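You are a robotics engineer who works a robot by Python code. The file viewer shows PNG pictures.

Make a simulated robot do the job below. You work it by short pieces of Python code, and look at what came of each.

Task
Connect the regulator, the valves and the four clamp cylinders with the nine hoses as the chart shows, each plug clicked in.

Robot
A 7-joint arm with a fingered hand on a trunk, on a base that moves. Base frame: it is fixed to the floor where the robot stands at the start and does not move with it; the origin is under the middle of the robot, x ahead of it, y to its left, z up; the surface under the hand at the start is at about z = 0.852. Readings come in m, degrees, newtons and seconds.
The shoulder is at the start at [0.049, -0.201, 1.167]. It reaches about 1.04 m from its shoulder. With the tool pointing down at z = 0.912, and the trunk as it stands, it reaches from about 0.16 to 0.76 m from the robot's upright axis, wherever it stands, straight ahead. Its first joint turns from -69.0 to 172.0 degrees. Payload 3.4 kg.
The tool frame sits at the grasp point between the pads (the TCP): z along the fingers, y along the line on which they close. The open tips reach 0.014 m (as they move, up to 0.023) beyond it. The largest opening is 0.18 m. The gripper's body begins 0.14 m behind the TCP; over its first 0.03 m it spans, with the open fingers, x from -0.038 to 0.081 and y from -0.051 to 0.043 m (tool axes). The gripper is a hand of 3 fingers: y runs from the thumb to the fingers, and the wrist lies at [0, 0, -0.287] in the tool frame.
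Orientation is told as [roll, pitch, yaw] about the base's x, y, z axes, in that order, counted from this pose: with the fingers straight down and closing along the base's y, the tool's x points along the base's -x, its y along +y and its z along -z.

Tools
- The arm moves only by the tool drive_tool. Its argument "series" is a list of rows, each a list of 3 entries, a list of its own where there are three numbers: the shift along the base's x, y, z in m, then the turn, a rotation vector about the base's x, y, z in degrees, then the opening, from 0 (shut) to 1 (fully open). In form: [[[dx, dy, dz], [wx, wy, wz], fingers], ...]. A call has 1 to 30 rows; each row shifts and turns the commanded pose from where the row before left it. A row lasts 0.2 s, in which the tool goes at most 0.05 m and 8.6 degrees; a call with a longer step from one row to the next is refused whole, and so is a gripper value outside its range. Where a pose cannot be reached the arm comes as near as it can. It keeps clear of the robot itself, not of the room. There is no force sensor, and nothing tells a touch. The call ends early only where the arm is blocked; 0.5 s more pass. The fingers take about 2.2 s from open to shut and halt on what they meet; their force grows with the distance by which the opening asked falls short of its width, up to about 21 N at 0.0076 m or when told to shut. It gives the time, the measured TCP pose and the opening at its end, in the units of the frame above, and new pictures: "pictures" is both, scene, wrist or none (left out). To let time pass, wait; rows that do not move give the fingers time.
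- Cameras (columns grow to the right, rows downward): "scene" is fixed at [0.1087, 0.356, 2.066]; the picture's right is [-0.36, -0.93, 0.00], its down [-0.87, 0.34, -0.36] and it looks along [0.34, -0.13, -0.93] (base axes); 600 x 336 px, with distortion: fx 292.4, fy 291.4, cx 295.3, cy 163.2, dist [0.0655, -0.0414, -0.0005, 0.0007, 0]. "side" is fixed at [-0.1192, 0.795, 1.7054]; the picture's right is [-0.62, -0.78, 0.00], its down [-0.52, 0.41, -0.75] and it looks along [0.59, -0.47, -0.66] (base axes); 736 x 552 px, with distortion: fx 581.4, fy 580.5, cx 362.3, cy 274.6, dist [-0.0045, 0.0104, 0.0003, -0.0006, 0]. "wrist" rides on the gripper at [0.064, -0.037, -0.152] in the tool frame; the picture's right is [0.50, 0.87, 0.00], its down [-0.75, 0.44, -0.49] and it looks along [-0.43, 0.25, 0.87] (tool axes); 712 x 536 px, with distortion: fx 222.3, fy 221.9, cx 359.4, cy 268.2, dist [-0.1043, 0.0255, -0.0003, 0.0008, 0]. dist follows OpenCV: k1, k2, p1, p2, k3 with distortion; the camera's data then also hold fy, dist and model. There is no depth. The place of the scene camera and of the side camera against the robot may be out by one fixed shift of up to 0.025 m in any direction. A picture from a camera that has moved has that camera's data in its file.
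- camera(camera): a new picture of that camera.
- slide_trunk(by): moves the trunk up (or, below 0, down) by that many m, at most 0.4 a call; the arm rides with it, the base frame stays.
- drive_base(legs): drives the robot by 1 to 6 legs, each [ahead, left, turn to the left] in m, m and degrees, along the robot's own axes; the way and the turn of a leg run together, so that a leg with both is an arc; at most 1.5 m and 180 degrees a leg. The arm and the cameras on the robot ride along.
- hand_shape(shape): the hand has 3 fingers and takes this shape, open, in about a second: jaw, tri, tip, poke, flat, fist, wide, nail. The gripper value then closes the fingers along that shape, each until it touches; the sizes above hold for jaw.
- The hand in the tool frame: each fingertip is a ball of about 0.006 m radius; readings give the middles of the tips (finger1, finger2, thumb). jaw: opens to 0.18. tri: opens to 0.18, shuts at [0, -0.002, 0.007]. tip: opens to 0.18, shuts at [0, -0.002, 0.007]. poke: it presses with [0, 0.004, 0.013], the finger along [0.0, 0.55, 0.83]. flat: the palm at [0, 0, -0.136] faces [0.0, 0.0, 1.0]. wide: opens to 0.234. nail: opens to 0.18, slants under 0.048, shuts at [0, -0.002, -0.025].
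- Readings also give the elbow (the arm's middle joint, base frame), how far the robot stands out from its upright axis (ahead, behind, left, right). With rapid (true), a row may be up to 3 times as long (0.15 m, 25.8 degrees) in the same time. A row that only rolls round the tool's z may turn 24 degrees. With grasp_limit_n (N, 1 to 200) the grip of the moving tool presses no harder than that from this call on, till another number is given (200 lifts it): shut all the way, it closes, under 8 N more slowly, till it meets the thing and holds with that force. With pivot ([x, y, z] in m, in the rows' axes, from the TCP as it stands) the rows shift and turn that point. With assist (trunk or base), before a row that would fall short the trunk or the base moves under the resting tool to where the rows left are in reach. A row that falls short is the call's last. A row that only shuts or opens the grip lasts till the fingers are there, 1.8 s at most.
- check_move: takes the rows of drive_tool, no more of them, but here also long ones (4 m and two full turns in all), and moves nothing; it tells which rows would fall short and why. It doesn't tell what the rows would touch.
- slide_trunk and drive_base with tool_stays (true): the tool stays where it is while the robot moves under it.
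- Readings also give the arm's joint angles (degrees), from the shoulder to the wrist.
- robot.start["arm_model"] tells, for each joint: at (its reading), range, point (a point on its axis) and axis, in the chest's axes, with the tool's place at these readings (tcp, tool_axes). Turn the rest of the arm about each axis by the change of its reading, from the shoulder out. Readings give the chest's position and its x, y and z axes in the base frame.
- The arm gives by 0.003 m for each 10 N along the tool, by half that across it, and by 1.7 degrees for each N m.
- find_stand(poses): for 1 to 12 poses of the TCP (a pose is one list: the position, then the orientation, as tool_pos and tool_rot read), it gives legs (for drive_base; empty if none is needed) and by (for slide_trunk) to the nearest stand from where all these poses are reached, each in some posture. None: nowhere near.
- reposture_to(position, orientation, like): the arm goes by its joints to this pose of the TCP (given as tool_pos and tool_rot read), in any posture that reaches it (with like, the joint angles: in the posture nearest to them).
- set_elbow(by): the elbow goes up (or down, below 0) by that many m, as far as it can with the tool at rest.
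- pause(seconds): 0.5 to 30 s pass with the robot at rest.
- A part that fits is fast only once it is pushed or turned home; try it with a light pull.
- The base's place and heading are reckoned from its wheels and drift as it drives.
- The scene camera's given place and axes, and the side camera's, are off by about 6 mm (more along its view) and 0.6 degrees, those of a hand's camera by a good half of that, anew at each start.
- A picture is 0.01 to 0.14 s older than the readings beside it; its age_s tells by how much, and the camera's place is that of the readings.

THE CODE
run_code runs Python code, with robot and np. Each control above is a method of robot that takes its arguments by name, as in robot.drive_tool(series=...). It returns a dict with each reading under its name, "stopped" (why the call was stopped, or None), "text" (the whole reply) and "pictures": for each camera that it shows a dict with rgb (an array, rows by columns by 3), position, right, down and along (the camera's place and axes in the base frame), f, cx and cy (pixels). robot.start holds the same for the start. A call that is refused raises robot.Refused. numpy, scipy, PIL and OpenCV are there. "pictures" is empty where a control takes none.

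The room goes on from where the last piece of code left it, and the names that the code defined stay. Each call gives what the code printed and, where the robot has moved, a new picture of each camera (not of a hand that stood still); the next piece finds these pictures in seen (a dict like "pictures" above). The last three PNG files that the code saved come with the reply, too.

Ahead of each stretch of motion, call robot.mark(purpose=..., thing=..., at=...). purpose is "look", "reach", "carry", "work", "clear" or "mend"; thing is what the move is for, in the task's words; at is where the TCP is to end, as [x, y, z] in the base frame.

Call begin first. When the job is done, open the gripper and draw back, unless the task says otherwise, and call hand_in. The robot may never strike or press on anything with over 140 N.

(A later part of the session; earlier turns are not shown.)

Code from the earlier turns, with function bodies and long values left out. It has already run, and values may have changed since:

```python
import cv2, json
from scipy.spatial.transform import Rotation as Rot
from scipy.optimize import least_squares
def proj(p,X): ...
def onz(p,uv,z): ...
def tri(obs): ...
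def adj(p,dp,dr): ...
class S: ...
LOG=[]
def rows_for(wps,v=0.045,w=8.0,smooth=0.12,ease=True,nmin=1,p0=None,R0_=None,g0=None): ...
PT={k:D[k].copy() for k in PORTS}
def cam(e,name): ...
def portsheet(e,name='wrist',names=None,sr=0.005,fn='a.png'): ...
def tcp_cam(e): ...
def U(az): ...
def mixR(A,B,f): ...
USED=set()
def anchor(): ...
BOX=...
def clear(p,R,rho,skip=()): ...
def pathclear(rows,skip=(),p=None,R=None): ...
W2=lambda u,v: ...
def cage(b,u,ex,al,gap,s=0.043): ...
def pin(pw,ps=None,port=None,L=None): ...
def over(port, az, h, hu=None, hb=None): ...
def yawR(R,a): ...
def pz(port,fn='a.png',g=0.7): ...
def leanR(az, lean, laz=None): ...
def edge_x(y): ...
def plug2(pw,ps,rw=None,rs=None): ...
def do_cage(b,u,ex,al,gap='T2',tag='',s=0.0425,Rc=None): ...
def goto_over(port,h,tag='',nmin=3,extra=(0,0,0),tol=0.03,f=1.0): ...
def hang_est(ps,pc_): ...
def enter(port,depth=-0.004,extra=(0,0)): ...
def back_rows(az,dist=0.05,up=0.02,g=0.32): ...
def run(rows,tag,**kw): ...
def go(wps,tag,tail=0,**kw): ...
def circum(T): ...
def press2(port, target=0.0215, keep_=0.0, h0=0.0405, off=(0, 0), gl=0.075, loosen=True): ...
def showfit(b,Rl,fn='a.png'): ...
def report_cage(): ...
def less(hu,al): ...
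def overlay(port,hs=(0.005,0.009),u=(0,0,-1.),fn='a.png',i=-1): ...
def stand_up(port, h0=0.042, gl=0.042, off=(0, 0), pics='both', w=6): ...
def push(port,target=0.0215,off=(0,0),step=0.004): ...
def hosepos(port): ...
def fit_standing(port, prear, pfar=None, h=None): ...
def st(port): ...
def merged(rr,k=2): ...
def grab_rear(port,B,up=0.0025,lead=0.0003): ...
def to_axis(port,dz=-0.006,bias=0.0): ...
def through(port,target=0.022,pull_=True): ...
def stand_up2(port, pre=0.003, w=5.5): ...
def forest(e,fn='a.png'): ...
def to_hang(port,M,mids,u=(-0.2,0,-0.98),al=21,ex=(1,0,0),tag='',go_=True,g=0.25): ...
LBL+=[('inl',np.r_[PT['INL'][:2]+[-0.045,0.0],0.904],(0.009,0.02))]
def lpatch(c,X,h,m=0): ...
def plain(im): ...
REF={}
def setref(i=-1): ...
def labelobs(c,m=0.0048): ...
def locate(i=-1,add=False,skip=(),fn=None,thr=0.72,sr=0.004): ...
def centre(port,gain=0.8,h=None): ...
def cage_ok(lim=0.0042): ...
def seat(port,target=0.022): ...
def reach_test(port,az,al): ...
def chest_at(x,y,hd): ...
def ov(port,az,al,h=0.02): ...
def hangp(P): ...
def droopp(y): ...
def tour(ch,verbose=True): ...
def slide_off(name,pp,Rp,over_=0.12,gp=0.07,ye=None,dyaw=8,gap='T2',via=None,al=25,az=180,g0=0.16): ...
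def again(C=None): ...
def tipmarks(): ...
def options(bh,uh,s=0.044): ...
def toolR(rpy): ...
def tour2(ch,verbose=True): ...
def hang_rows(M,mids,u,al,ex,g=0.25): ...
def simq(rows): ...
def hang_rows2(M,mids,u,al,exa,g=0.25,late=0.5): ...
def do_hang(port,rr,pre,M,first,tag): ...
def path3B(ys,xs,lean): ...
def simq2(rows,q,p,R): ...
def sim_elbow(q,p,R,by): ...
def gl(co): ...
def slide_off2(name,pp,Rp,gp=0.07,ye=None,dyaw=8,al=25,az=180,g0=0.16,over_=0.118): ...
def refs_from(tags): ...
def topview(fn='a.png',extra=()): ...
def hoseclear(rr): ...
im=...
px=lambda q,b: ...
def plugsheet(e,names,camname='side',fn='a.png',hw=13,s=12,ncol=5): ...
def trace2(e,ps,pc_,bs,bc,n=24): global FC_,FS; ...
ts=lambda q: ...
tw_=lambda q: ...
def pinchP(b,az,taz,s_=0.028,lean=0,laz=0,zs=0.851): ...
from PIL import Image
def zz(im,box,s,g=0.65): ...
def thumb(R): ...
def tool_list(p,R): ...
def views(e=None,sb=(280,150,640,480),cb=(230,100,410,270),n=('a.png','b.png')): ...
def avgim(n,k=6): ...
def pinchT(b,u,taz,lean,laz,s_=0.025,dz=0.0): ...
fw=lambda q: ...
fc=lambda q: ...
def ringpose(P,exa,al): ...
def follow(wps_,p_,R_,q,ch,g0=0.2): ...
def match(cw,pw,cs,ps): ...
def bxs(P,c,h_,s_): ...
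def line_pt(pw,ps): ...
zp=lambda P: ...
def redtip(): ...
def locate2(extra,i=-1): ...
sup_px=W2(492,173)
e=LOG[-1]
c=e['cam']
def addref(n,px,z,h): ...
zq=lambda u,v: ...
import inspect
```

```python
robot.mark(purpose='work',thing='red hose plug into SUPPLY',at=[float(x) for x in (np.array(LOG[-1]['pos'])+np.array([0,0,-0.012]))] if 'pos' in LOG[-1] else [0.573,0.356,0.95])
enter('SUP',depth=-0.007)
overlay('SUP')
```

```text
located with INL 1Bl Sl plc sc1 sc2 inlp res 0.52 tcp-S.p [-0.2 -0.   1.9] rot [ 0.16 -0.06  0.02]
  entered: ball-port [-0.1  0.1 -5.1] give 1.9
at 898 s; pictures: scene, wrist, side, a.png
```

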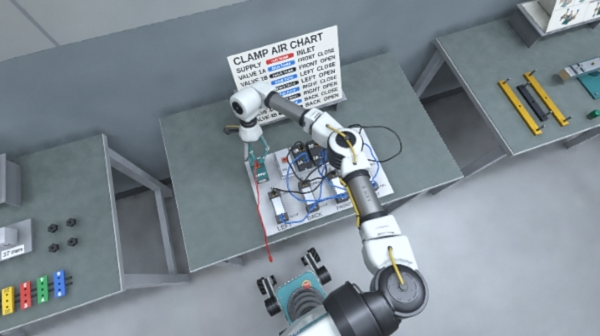

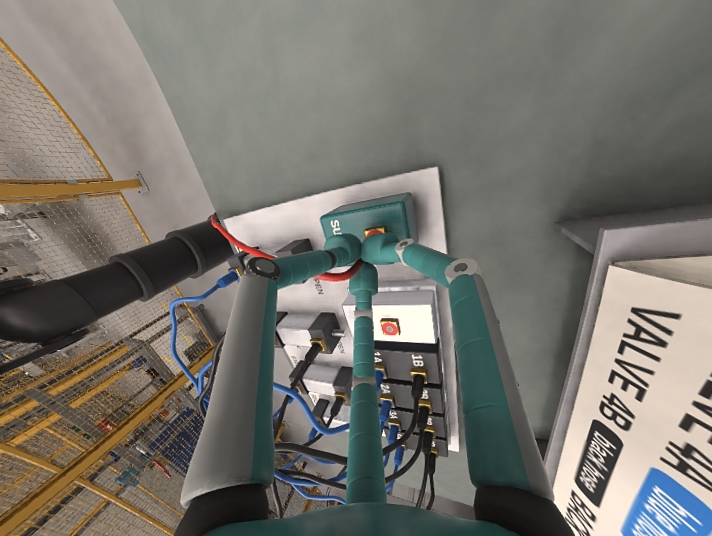

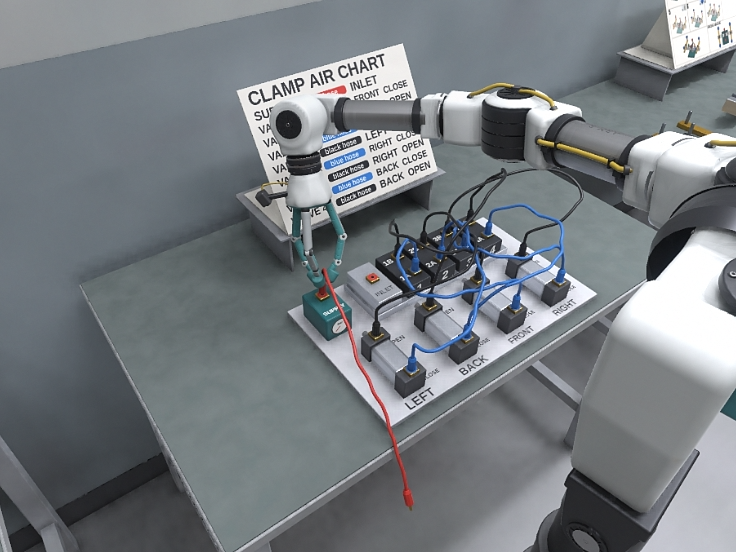

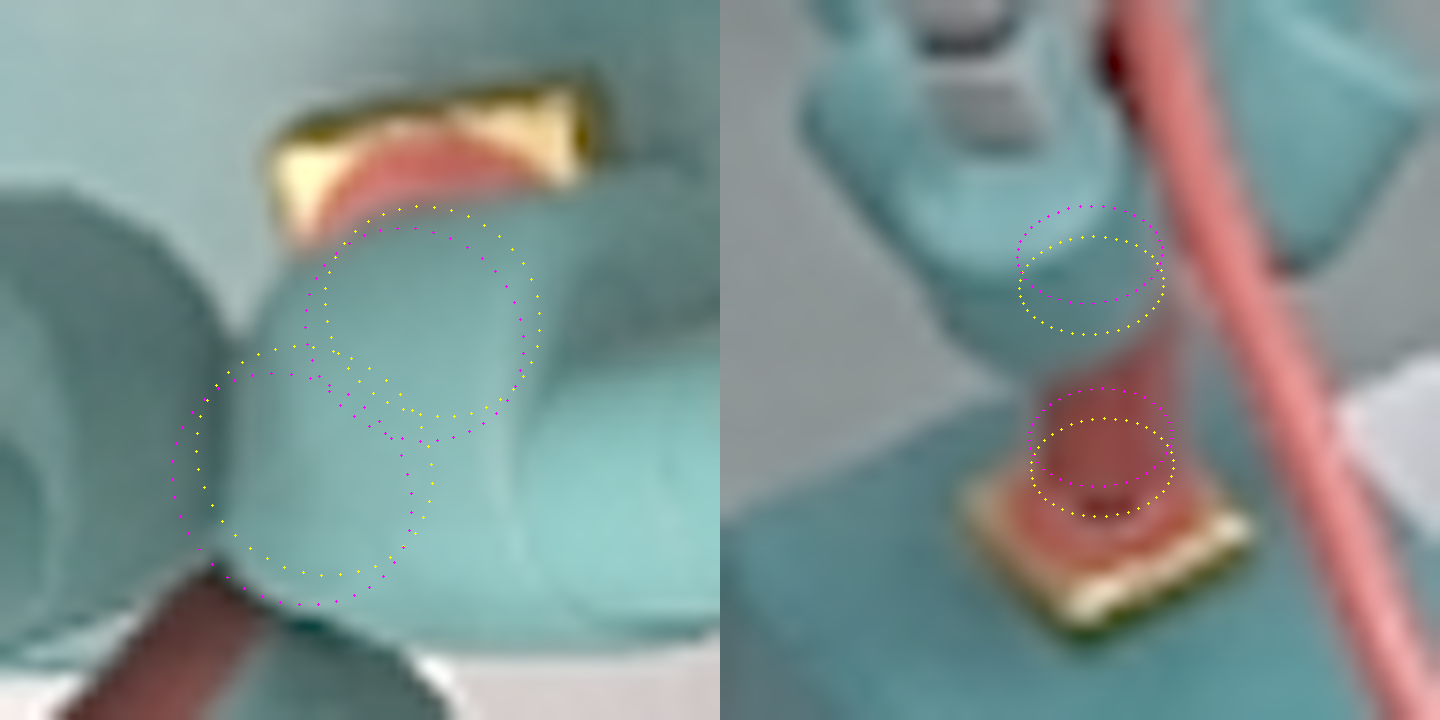

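```python
seat('SUP')
```

```text
located with 1Bl Sl plc sc1 res 0.88 tcp-S.p [-1.1  0.4  1.6] rot [0.69 0.14 0.41]
  hose [-1.2  0.6 39.3] tips [ 0.6  2.8 40.4] give 1.6 [[5.0, 2.1, 7.0], [-8.6, 5.9, 9.1], [-0.3, -7.3, 8.1]] circ [-2.8  0.3] 8.0
  located with 1Bl Sl plc res 0.22 tcp-S.p [-0.9  0.4  4.7] rot [0.84 0.02 0.38]
  hose [ 1.8 -0.4 34.5] tips [ 2.   2.2 35.5] give 4.7 [[5.9, 3.3, 6.8], [-8.6, 5.9, 9.1], [0.1, -5.9, 8.2]] circ [-1.9  1.8] 7.9
  located with 1Bl Sl plc sc1 res 0.83 tcp-S.p [-0.5  0.7 10.5] rot [ 0.67 -0.12  0.39]
  hose [ 0.8 -0.3 31.7] tips [ 1.1  2.7 32.5] give 10.5 [[5.9, 3.3, 6.8], [-8.9, 6.9, 8.3], [0.1, -5.9, 8.2]] circ [-2.3  2. ] 8.3
  located with 1Bl Sl plc sc1 res 0.93 tcp-S.p [-0.  -0.3 -2.3] rot [0.5  0.28 0.36]
  pulled: tips [ 1.5  1.7 35.7] give -2.3 mm
[[4.5, 2.0, 7.1], [-9.2, 6.2, 9.7], [0.1, -5.9, 8.2]]
at 903 s; pictures: scene, wrist, side, b.png, a.png
```

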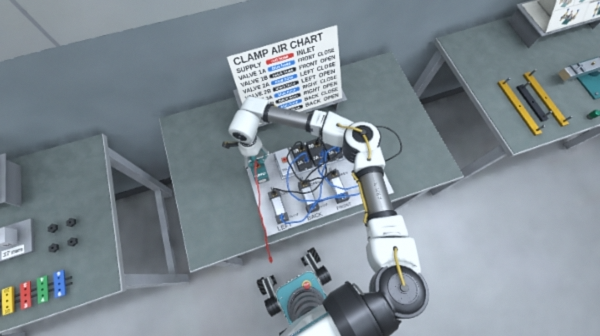

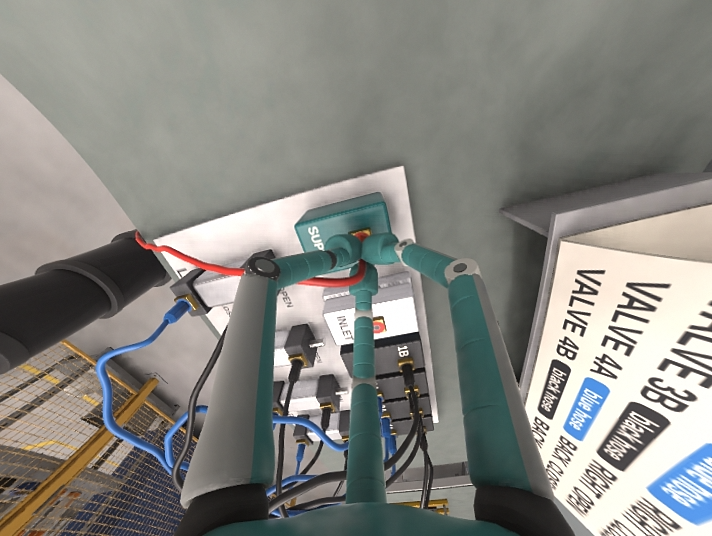

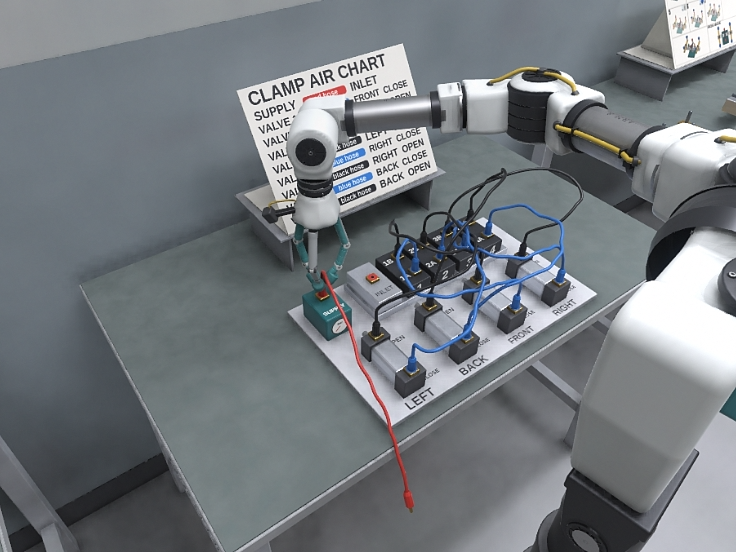

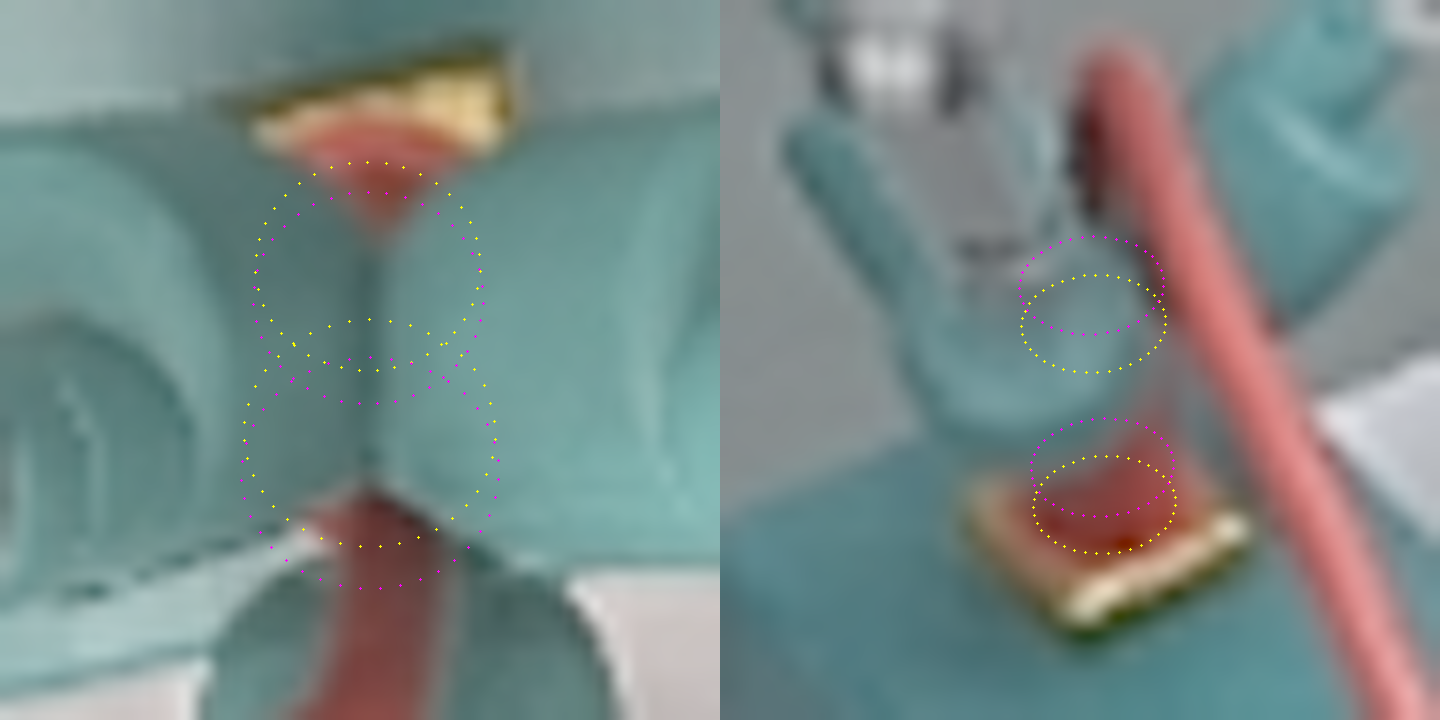

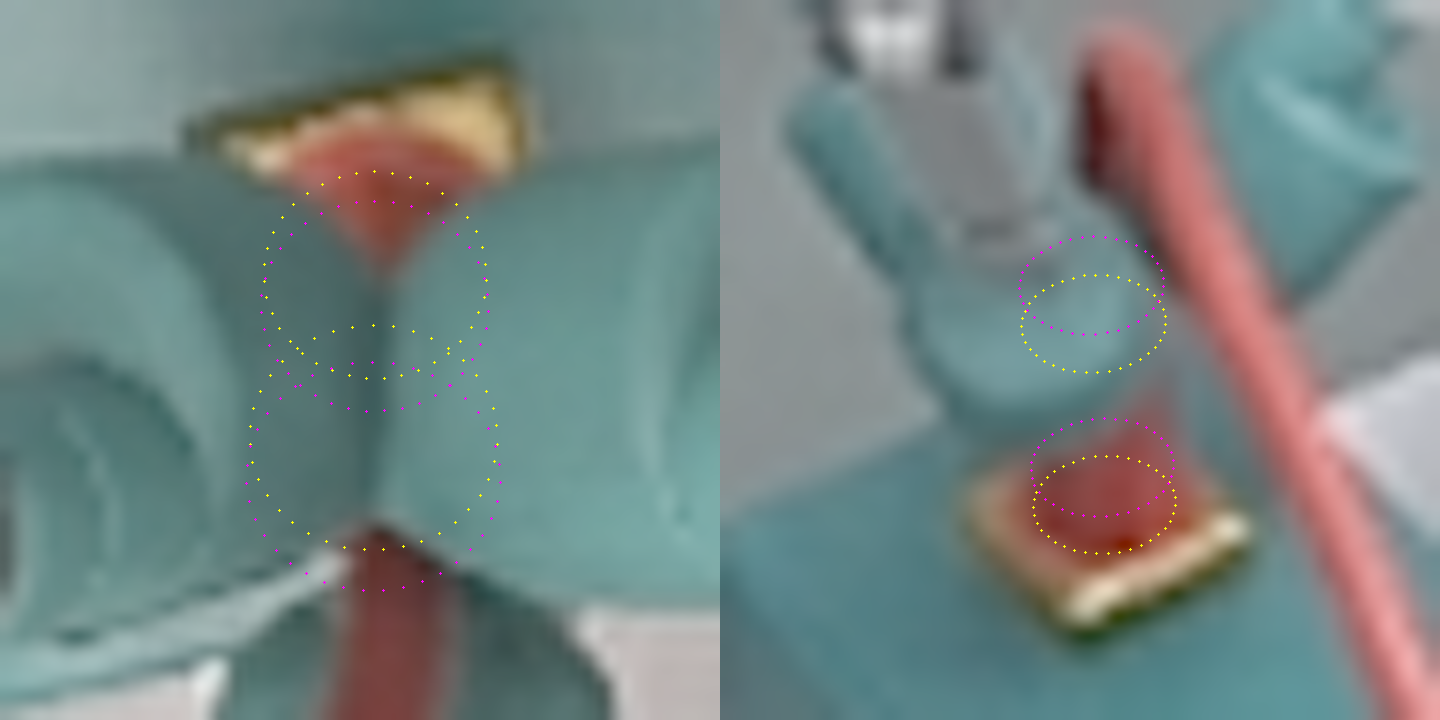

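```python
USED.add('SUP')
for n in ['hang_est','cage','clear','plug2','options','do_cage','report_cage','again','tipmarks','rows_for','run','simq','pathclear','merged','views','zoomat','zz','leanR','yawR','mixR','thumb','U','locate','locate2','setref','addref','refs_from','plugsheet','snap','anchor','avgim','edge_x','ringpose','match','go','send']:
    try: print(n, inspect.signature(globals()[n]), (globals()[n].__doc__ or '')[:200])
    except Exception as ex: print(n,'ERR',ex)
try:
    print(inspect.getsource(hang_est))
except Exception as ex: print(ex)
print(LOG[-1].keys()); print(vars(S).keys() if hasattr(S,'__dict__') else S)
print(S.p, thumb(S.R))
```

```text
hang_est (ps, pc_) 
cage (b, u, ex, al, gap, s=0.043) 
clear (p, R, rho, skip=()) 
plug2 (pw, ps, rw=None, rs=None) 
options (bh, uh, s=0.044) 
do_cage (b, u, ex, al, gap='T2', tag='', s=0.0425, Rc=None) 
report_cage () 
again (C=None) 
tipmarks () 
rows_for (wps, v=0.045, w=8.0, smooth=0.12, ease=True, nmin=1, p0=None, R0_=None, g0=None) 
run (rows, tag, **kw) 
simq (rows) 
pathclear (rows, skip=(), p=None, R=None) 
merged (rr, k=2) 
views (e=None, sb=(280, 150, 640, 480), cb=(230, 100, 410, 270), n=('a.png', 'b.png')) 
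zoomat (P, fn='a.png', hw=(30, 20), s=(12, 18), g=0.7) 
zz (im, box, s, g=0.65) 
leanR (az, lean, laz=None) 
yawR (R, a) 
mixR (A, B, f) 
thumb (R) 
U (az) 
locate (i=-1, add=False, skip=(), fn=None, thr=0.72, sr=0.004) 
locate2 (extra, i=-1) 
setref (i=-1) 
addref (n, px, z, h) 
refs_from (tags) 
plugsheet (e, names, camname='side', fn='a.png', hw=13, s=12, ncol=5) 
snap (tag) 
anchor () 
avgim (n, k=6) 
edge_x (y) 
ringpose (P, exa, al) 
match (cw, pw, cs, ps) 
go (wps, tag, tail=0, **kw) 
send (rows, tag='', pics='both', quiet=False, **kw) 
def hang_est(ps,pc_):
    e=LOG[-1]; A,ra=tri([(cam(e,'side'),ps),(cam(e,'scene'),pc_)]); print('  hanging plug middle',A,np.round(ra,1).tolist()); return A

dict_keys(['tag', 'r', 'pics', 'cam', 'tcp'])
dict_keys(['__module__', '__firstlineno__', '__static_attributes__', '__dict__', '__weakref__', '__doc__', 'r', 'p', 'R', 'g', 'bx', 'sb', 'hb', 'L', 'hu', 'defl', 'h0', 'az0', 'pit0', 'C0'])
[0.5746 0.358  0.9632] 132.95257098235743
at 903 s; pictures: none, as the robot has not moved
```

```python
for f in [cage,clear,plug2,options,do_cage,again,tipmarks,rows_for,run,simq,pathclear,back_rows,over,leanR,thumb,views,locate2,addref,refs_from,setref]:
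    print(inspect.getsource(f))
e=LOG[-1]
from PIL import Image
im=avgim('side'); zz(im,(370,440,450,530),10).save('a.png')
im2=avgim('scene'); zz(im2,(245,225,295,280),16).save('b.png')
```

```text
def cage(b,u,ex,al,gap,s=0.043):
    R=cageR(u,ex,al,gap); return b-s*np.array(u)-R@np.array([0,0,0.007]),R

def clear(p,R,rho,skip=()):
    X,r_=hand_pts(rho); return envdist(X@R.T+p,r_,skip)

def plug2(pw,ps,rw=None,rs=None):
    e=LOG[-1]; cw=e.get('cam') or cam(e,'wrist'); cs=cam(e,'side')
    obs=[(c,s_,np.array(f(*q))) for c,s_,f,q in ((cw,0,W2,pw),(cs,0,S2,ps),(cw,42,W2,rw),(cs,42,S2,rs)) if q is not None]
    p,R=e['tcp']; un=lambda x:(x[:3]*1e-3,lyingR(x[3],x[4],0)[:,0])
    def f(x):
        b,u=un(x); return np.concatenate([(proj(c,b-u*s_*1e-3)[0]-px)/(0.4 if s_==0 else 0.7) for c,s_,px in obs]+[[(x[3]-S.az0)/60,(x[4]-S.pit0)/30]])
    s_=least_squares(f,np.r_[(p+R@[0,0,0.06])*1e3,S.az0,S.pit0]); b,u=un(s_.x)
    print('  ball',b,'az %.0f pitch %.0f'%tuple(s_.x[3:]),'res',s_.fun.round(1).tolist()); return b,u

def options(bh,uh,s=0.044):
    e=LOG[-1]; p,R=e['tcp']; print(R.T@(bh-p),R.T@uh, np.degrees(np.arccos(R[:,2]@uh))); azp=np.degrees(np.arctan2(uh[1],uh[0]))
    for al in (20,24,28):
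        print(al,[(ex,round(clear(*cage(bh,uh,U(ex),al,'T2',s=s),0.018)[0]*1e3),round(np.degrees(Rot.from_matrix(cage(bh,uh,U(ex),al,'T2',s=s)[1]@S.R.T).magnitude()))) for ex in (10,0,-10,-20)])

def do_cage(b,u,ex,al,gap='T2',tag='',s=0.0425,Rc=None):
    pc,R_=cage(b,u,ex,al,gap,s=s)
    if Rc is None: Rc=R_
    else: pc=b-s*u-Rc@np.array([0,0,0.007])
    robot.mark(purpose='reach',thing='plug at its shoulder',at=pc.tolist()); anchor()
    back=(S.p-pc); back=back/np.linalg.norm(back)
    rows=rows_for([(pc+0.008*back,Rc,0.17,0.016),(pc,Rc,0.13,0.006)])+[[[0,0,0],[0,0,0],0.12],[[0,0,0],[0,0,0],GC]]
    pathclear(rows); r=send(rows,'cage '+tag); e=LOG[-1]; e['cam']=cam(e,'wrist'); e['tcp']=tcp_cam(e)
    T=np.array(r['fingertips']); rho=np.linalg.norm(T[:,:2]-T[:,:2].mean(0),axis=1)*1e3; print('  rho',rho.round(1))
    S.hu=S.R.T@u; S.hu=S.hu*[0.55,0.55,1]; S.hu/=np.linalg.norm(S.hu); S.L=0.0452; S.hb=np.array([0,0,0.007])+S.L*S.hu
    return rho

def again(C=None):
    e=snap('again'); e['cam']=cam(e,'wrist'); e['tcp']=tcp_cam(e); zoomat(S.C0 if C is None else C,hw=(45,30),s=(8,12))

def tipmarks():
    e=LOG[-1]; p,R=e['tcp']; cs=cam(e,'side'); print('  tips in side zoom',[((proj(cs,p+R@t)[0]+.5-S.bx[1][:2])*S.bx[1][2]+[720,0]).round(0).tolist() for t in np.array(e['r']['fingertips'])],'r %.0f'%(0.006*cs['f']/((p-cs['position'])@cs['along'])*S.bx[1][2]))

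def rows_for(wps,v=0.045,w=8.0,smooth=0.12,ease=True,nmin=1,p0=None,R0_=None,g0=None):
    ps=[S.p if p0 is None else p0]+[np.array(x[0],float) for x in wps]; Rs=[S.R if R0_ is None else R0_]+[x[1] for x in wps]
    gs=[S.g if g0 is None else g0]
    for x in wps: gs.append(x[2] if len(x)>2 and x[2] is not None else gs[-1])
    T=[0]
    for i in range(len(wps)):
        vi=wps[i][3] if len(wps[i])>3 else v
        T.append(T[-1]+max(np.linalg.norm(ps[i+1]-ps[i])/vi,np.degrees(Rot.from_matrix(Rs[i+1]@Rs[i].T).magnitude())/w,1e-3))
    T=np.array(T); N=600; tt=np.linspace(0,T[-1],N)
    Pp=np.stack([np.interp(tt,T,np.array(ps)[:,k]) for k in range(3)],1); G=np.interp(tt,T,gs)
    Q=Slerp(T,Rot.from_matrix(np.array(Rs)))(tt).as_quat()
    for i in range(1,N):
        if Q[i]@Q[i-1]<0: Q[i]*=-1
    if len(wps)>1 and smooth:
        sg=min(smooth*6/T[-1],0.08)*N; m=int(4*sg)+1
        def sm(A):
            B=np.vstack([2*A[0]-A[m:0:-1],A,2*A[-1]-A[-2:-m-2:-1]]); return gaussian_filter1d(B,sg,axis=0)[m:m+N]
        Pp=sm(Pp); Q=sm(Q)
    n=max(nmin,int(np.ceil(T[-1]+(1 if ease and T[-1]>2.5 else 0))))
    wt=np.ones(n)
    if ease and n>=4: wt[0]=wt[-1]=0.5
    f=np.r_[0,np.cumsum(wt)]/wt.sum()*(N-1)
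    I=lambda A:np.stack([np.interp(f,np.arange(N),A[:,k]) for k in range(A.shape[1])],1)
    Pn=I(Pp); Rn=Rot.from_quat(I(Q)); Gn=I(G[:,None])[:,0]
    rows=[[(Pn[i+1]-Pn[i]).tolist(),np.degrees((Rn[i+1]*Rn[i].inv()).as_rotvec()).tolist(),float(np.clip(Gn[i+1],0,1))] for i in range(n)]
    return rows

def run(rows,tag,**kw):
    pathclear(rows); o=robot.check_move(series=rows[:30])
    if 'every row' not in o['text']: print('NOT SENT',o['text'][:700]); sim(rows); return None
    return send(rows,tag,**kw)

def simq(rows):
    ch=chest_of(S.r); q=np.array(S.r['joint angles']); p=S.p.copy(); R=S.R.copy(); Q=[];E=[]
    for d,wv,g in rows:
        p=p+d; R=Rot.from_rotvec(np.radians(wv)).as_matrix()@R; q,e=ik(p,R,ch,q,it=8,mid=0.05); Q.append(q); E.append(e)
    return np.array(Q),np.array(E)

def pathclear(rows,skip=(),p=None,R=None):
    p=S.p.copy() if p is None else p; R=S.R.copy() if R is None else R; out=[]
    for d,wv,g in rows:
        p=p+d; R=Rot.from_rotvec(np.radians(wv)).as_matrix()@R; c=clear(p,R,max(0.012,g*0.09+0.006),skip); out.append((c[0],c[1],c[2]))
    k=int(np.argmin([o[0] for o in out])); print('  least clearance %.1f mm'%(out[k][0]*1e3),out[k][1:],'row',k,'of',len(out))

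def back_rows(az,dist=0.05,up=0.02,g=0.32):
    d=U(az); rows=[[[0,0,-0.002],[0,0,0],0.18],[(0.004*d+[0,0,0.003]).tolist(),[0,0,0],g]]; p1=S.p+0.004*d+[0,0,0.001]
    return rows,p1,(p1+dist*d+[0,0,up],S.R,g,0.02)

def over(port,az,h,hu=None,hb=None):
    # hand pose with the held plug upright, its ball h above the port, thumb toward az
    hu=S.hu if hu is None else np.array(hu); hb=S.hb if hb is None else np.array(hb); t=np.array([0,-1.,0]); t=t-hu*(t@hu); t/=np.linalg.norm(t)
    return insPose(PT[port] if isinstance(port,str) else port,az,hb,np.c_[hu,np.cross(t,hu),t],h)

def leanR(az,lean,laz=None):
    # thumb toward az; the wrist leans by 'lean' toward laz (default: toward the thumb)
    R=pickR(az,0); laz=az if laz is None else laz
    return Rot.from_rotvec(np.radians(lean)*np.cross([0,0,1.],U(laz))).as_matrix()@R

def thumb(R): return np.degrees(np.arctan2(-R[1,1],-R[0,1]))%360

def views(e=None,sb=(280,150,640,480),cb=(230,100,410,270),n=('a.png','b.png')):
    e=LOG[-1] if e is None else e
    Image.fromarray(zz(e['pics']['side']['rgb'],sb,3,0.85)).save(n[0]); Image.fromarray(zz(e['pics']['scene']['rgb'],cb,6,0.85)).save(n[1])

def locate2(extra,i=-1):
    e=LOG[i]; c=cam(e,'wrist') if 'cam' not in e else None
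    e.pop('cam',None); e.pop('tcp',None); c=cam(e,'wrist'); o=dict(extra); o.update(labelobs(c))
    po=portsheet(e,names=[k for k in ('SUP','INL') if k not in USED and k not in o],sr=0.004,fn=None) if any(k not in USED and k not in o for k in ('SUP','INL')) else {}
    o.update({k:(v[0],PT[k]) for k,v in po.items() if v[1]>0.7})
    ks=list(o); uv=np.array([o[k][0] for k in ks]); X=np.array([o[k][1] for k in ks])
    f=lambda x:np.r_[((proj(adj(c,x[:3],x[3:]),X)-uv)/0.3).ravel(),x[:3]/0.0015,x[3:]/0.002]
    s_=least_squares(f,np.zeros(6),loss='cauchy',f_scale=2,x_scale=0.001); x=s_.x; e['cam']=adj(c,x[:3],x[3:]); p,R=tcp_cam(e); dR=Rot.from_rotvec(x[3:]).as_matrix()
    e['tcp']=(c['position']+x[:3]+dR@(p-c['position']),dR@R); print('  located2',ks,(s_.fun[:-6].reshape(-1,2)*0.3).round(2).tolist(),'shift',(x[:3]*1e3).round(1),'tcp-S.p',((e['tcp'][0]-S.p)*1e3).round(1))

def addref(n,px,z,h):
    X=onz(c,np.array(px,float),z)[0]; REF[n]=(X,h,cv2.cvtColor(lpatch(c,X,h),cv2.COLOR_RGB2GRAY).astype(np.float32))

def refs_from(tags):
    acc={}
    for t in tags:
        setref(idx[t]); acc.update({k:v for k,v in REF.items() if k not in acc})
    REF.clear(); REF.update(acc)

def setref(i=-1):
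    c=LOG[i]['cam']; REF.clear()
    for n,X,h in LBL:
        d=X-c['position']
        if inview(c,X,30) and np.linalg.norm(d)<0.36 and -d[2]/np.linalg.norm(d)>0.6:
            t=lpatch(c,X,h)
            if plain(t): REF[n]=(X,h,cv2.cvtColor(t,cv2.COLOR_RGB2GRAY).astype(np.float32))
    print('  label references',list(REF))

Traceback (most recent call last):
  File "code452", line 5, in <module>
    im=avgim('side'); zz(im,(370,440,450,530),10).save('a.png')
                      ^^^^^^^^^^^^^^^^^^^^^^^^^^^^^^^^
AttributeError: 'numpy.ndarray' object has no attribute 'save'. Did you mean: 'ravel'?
at 903 s; pictures: none, as the robot has not moved
```

```python
Image.fromarray(zz(im,(370,440,450,530),10)).save('a.png')
im2=avgim('scene'); Image.fromarray(zz(im2,(245,225,295,280),16)).save('b.png')
print([ (i,l['tag']) for i,l in enumerate(LOG)][-60:])
```

```text
[(257, 'pre K1 pinch 2'), (258, 'pinch K1'), (259, 'K1 lifted'), (260, 'K1 lifted 2'), (261, 'pre K1 again'), (262, 'pinch K1 b'), (263, 'K1 at front'), (264, 'K1 hangs'), (265, 'hang settle'), (266, 'pre hang K1'), (267, 'again'), (268, 'cage K1'), (269, 'K1 over left'), (270, 'over 1B again'), (271, 'just above 1B'), (272, 'enter 1B'), (273, 'upright 1B'), (274, 'press 1B a'), (275, 'press 1B b'), (276, 'pull 1B'), (277, 'leaving 1B'), (278, 'drive'), (279, 'pre ring K2'), (280, 'ringed K2'), (281, 'slide K2 a'), (282, 'slide K2 b'), (283, 'again'), (284, 'ringed K2 b'), (285, 'K2 rest'), (286, 'K2 lifted'), (287, 'K2 stands'), (288, 'K2 let stand'), (289, 'again'), (290, 'pre cage K2'), (291, 'again'), (292, 'cage K2'), (293, 'K2 over bow'), (294, 'over LO again'), (295, 'just above LO'), (296, 'enter LO'), (297, 'upright LO'), (298, 'press LO a'), (299, 'press LO b'), (300, 'pull LO'), (301, 'pre red'),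 (302, 'dragged red'), (303, 'drooped red'), (304, 'again'), (305, 'cage red 1'), (306, 'red top'), (307, 'red top 2'), (308, 'red lowered'), (309, 'drive'), (310, 'over SUP'), (311, 'just above SUP'), (312, 'enter SUP'), (313, 'upright SUP'), (314, 'press SUP a'), (315, 'press SUP b'), (316, 'pull SUP')]
at 903 s; pictures: a.png, b.png
```

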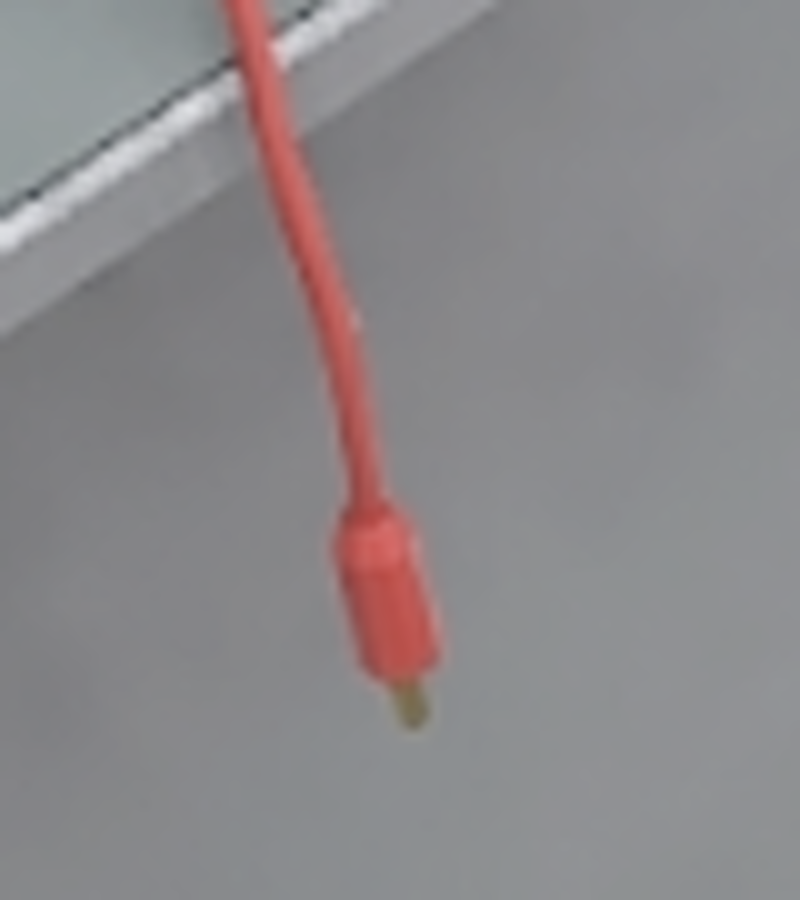

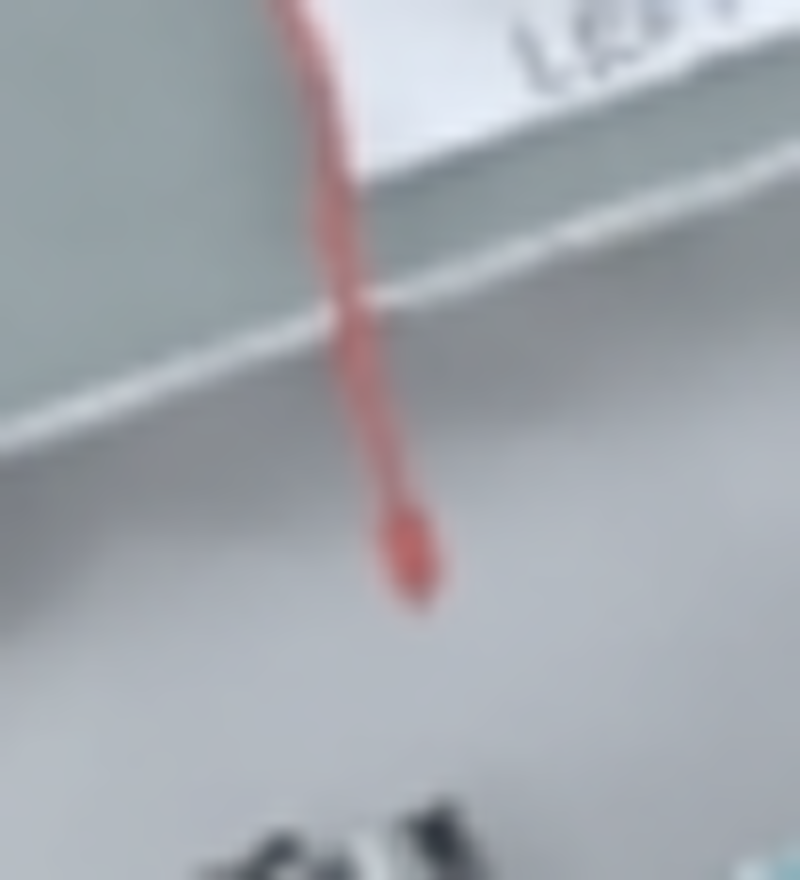

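```python
A=hang_est((408.2,499.5),(270.1,259.2))
print(edge_x(A[1]))
e=LOG[-1]
for ps,pc in (((410.7,510.7),(270.9,262.0)),((406.3,490.7),(269.6,256.5)),((395.3,445),(266.3,243.5))):
    print(tri([(cam(e,'side'),ps),(cam(e,'scene'),pc)]))
idx={l['tag']:i for i,l in enumerate(LOG)}
for t in ['drooped red','cage red 1','red top','red top 2','red lowered','over SUP','pull SUP','cage K1','pre hang K1']:
    l=LOG[idx[t]]; r=l['r']; print(t,np.round(r['tool_pos'],3),np.round(r['tool_rot'],0),np.round(r['joint angles'],0))
print(S.r.keys())
print(S.az0,S.pit0)
```

```text
hanging plug middle [0.213  0.4391 0.7506] [[0.0, 0.0], [-0.0, -0.0]]
0.2650786988732228
(array([0.2027, 0.4409, 0.7291]), [array([0., 0.]), array([-0., -0.])])
(array([0.2225, 0.4365, 0.764 ]), [array([-0.2, -0.1]), array([0.1, 0.1])])
(array([0.2671, 0.4277, 0.8411]), [array([-0.5, -0.2]), array([0.2, 0.1])])
drooped red [0.201 0.446 0.83 ] [ 7. 13. 31.] [  81.   15. -116.   87.  -82.   64.  136.]
cage red 1 [0.218 0.449 0.81 ] [12. 16. 31.] [  76.   16. -115.   78.  -77.   65.  126.]
red top [0.151 0.45  1.334] [-10. -11.  91.] [124.  24. -80. 113. -64.  90. 101.]
red top 2 [0.151 0.45  1.334] [-10. -11.  91.] [124.  24. -80. 113. -64.  90. 101.]
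red lowered [0.27  0.419 1.077] [  -1.   -2. -162.] [ 91.  26. -88. 102. -87.  92. -24.]
over SUP [0.578 0.356 1.   ] [ -15.   -8. -136.] [ 82.  22. -87.  50. -82.  95. -98.]
pull SUP [0.574 0.36  0.96 ] [  -0.    0. -136.] [ 82.  28. -91.  70. -95.  83. -83.]
cage K1 [0.236 0.244 0.712] [-16. -16.  26.] [  79.    4. -147.  115. -142.   70. -147.]
pre hang K1 [0.208 0.245 0.743] [-12. -19.  23.] [  80.    4. -146.  124. -146.   76. -138.]
dict_keys(['stopped', 'text', 't', 'tool_pos', 'tool_rot', 'gripper_width', 'shape', 'fingertips', 'joint angles', 'elbow', "joints allow a turn about the tool's z of", 'trunk travel left (down, up)', 'robot x, y, heading', 'stands out', 'chest position', 'chest axes', 'pictures'])
180 45
at 903 s; pictures: none, as the robot has not moved
```

```python
b=np.array([0.2027,0.4409,0.7291]); u=np.array([0.2027,0.4409,0.7291])-np.array([0.2225,0.4365,0.764]); u/=np.linalg.norm(u); print(u, np.degrees(np.arcsin(-u[2])))
b=A+0.022*u
pc,Rc=cage(b,u,U(-5),28,'T2',s=0.0438); print(pc,thumb(Rc),Rc[:,2],clear(pc,Rc,0.018))
pp=pc-0.028*U(-5)+[0,0,0.035]
anchor()
rows,p1,w1=back_rows(10,0.04,up=0.02,g=0.3)
def thR(t,f): # blend: upright hand with thumb t
    return mixR(leanR(t,0),yawR(Rc,t-thumb(Rc)),f)
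wps=[w1,(np.array([0.615,0.40,1.06]),thR(115,0),0.3),(np.array([0.50,0.47,1.09]),thR(60,0.3),0.26),(np.array([0.33,0.49,1.05]),thR(5,0.6),0.22),(np.array([0.19,0.46,0.92]),thR(-45,1),0.2),(pp,Rc,0.2,0.03)]
rr=rows+rows_for(wps,p0=p1,g0=0.3)
print(len(rr)); pathclear(rr); Q,E=simq(rr); print(Q[::4].round(0)); print(np.max(E))
print(robot.check_move(series=merged(rr))['text'][:600])
```

```text
[-0.4905  0.109  -0.8646] 59.83592839393615
[0.2239 0.4362 0.7764] 295.09498071060045 [-0.026   0.0785 -0.9966] (np.float64(0.006917223919488993), 'table', 39)
32
  least clearance 28.2 mm ('pSUP', 48) row 0 of 32
[[  82.   28.  -92.   69.  -95.   83.  -83.]
 [  85.   23.  -91.   59.  -93.   85.  -86.]
 [  91.   19.  -90.   63.  -90.   91.  -49.]
 [  93.   18.  -91.   73.  -87.   92.   -7.]
 [  94.   18.  -93.   87.  -85.   90.   38.]
 [  94.   18.  -96.  101.  -85.   85.   83.]
 [  88.   18. -102.  114.  -94.   77.  128.]
 [  76.   18. -106.  120. -112.   75.  165.]]
0.00018398435875540312
every row is in reach
fingertips at the last pose, as now bent (base frame): [[0.189, 0.438, 0.806], [0.2, 0.448, 0.804], [0.197, 0.432, 0.804]]
at 903 s; pictures: scene, wrist, side
```

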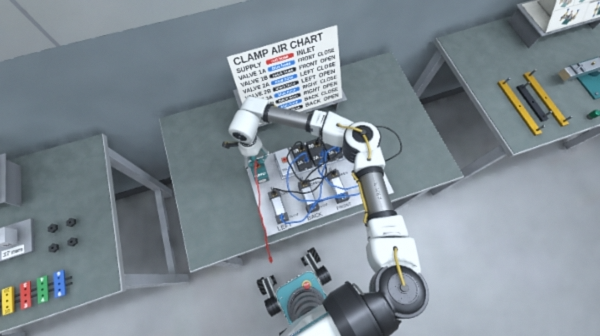

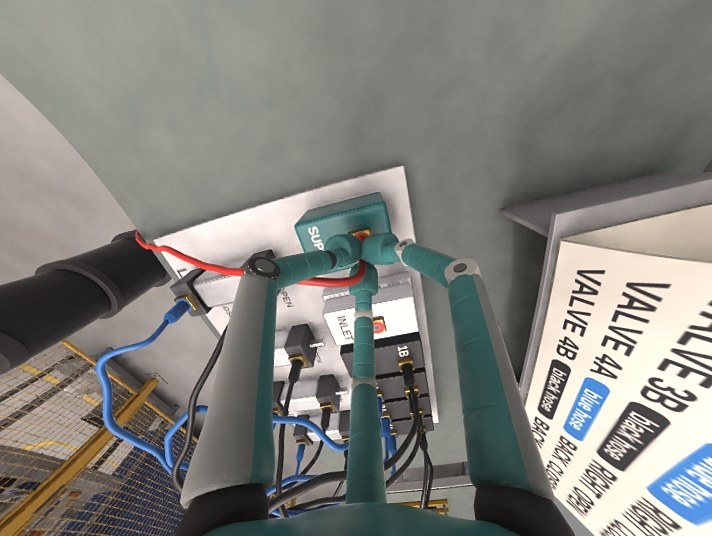

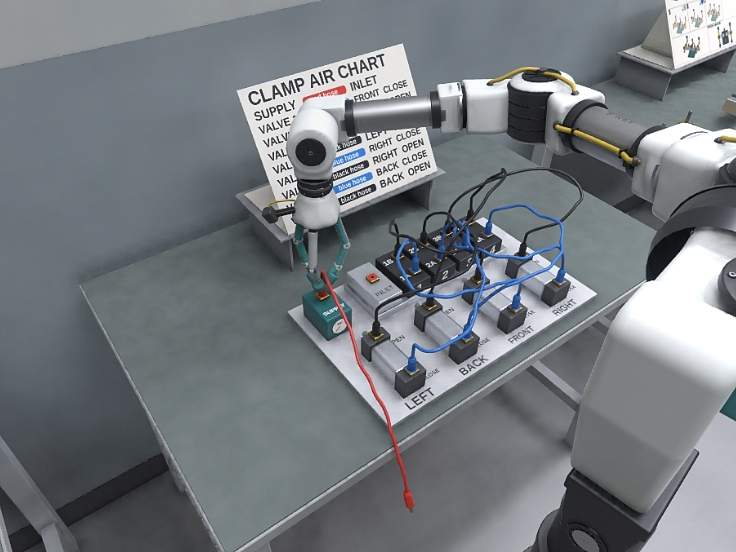

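```python
print([j['range'] for j in robot.start['arm_model']['joints']] if 'joints' in robot.start['arm_model'] else robot.start['arm_model'].keys())
rrA=rows+rows_for(wps[:2],p0=p1,g0=0.3)
robot.mark(purpose='clear',thing='red hose plug in SUPPLY',at=wps[1][0].tolist())
run(rrA,'left SUP')
views(sb=(270,200,520,530),cb=(230,130,340,280))
```

```text
dict_keys(['at', 'range', 'point', 'axis', 'slides', 'tcp', 'tool_axes'])
  least clearance 28.2 mm ('pSUP', 48) row 0 of 8
t 905.0 stop None pos [0.6138 0.4009 1.0614] err [-1.2  0.9  1.4] rot [0.4 0.1 0.3] w 0.0543 q [90, 20, -88, 58, -91, 91, -69] tips [[29.1, 15.5, 7.3], [-29.0, 15.8, 6.7], [0.0, -33.0, 7.8]]
at 905 s; pictures: scene, wrist, side, a.png, b.png
```

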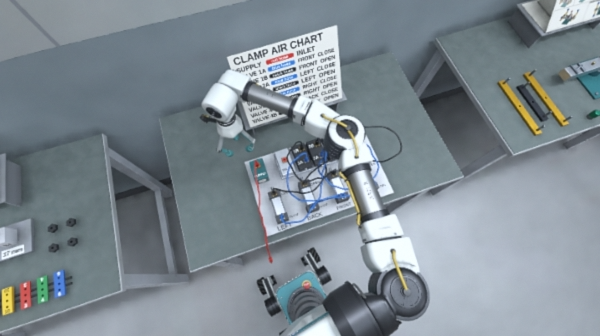

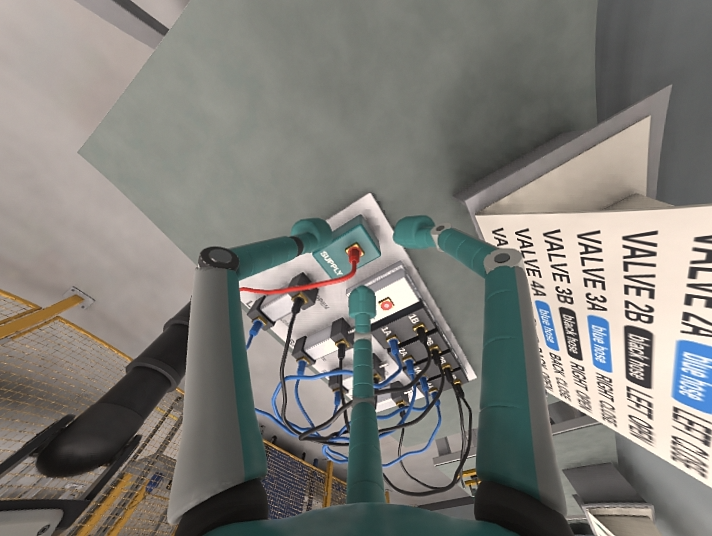

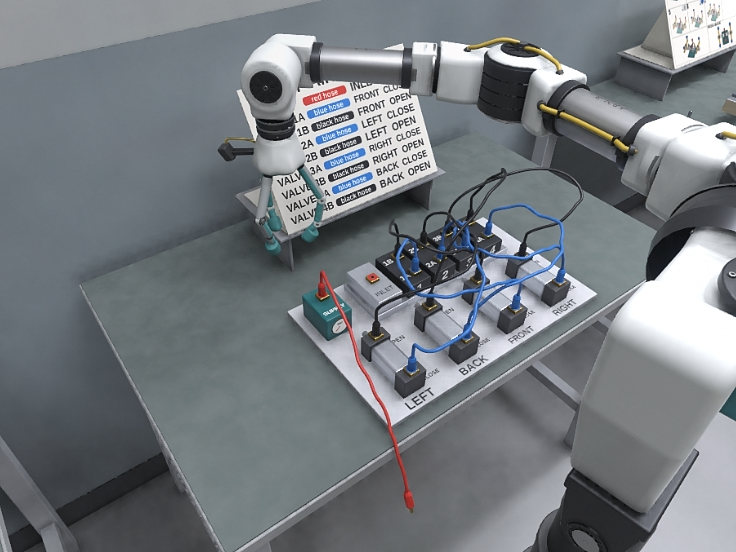

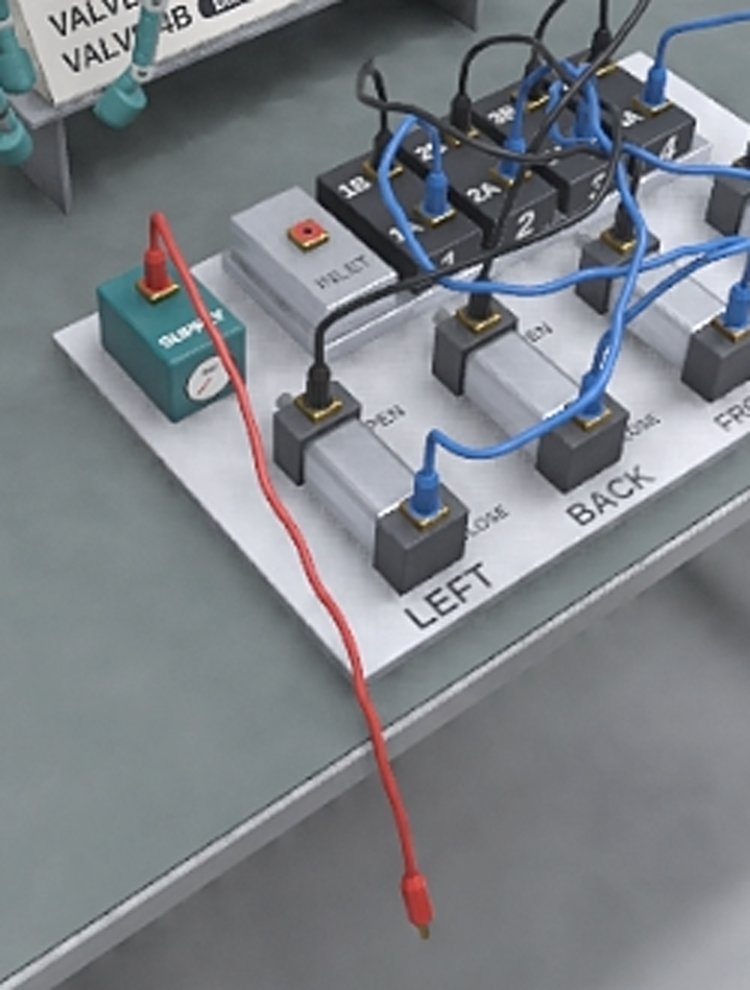

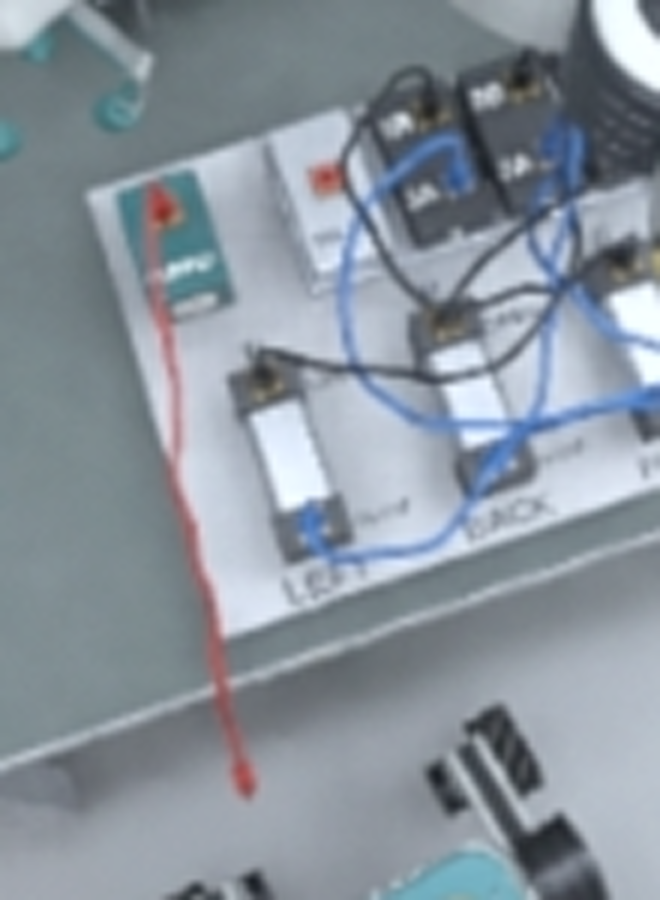

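```python
print(robot.start['arm_model']['range'])
iClear=len(LOG)-1
SIDE0=avgim('side'); SCENE0=avgim('scene')
pc,Rc=cage(b,u,U(5),28,'T2',s=0.0438); print(pc,thumb(Rc),Rc[:,2],clear(pc,Rc,0.018))
pp=pc-0.026*U(0)+[0,0,0.032]
wps=[(np.array([0.50,0.47,1.09]),thR(65,0.3),0.26),(np.array([0.33,0.49,1.05]),thR(10,0.6),0.22),(np.array([0.19,0.46,0.92]),thR(-40,1),0.2),(pp,Rc,0.2,0.03)]
rr=rows_for(wps)
print(len(rr)); pathclear(rr); Q,E=simq(rr); print(Q[-1].round(0))
robot.mark(purpose='reach',thing='free plug of the red hose',at=pp.tolist())
run(rr,'pre red 2')
S.C0=A.copy(); again(); tipmarks()
```

```text
[[-66.0, 170.0], [-23.0, 147.0], [-147.0, 147.0], [2.0, 144.0], [-164.0, 164.0], [-115.0, 115.0], [-172.0, 172.0]]
[0.2239 0.4356 0.7764] 305.4027833061285 [-0.026   0.1708 -0.985 ] (np.float64(-0.0004070310386480244), 'table', 64)
25
  least clearance 30.3 mm ('table', 60) row 24 of 25
[  61.   28. -103.  118. -126.   71.  159.]
  least clearance 30.3 mm ('table', 60) row 24 of 25
t 910.6 stop None pos [0.1926 0.4373 0.8099] err [-5.3  1.8  1.5] rot [-0.3  0.3  0.5] w 0.0361 q [62, 26, -104, 118, -126, 71, 160] tips [[21.2, 11.6, 6.8], [-21.1, 11.9, 7.0], [0.5, -23.7, 6.6]]
  tips in side zoom [[1343.0, 409.0], [1037.0, 315.0], [1243.0, 149.0]] r 44
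at 911 s; pictures: scene, wrist, side, a.png
```

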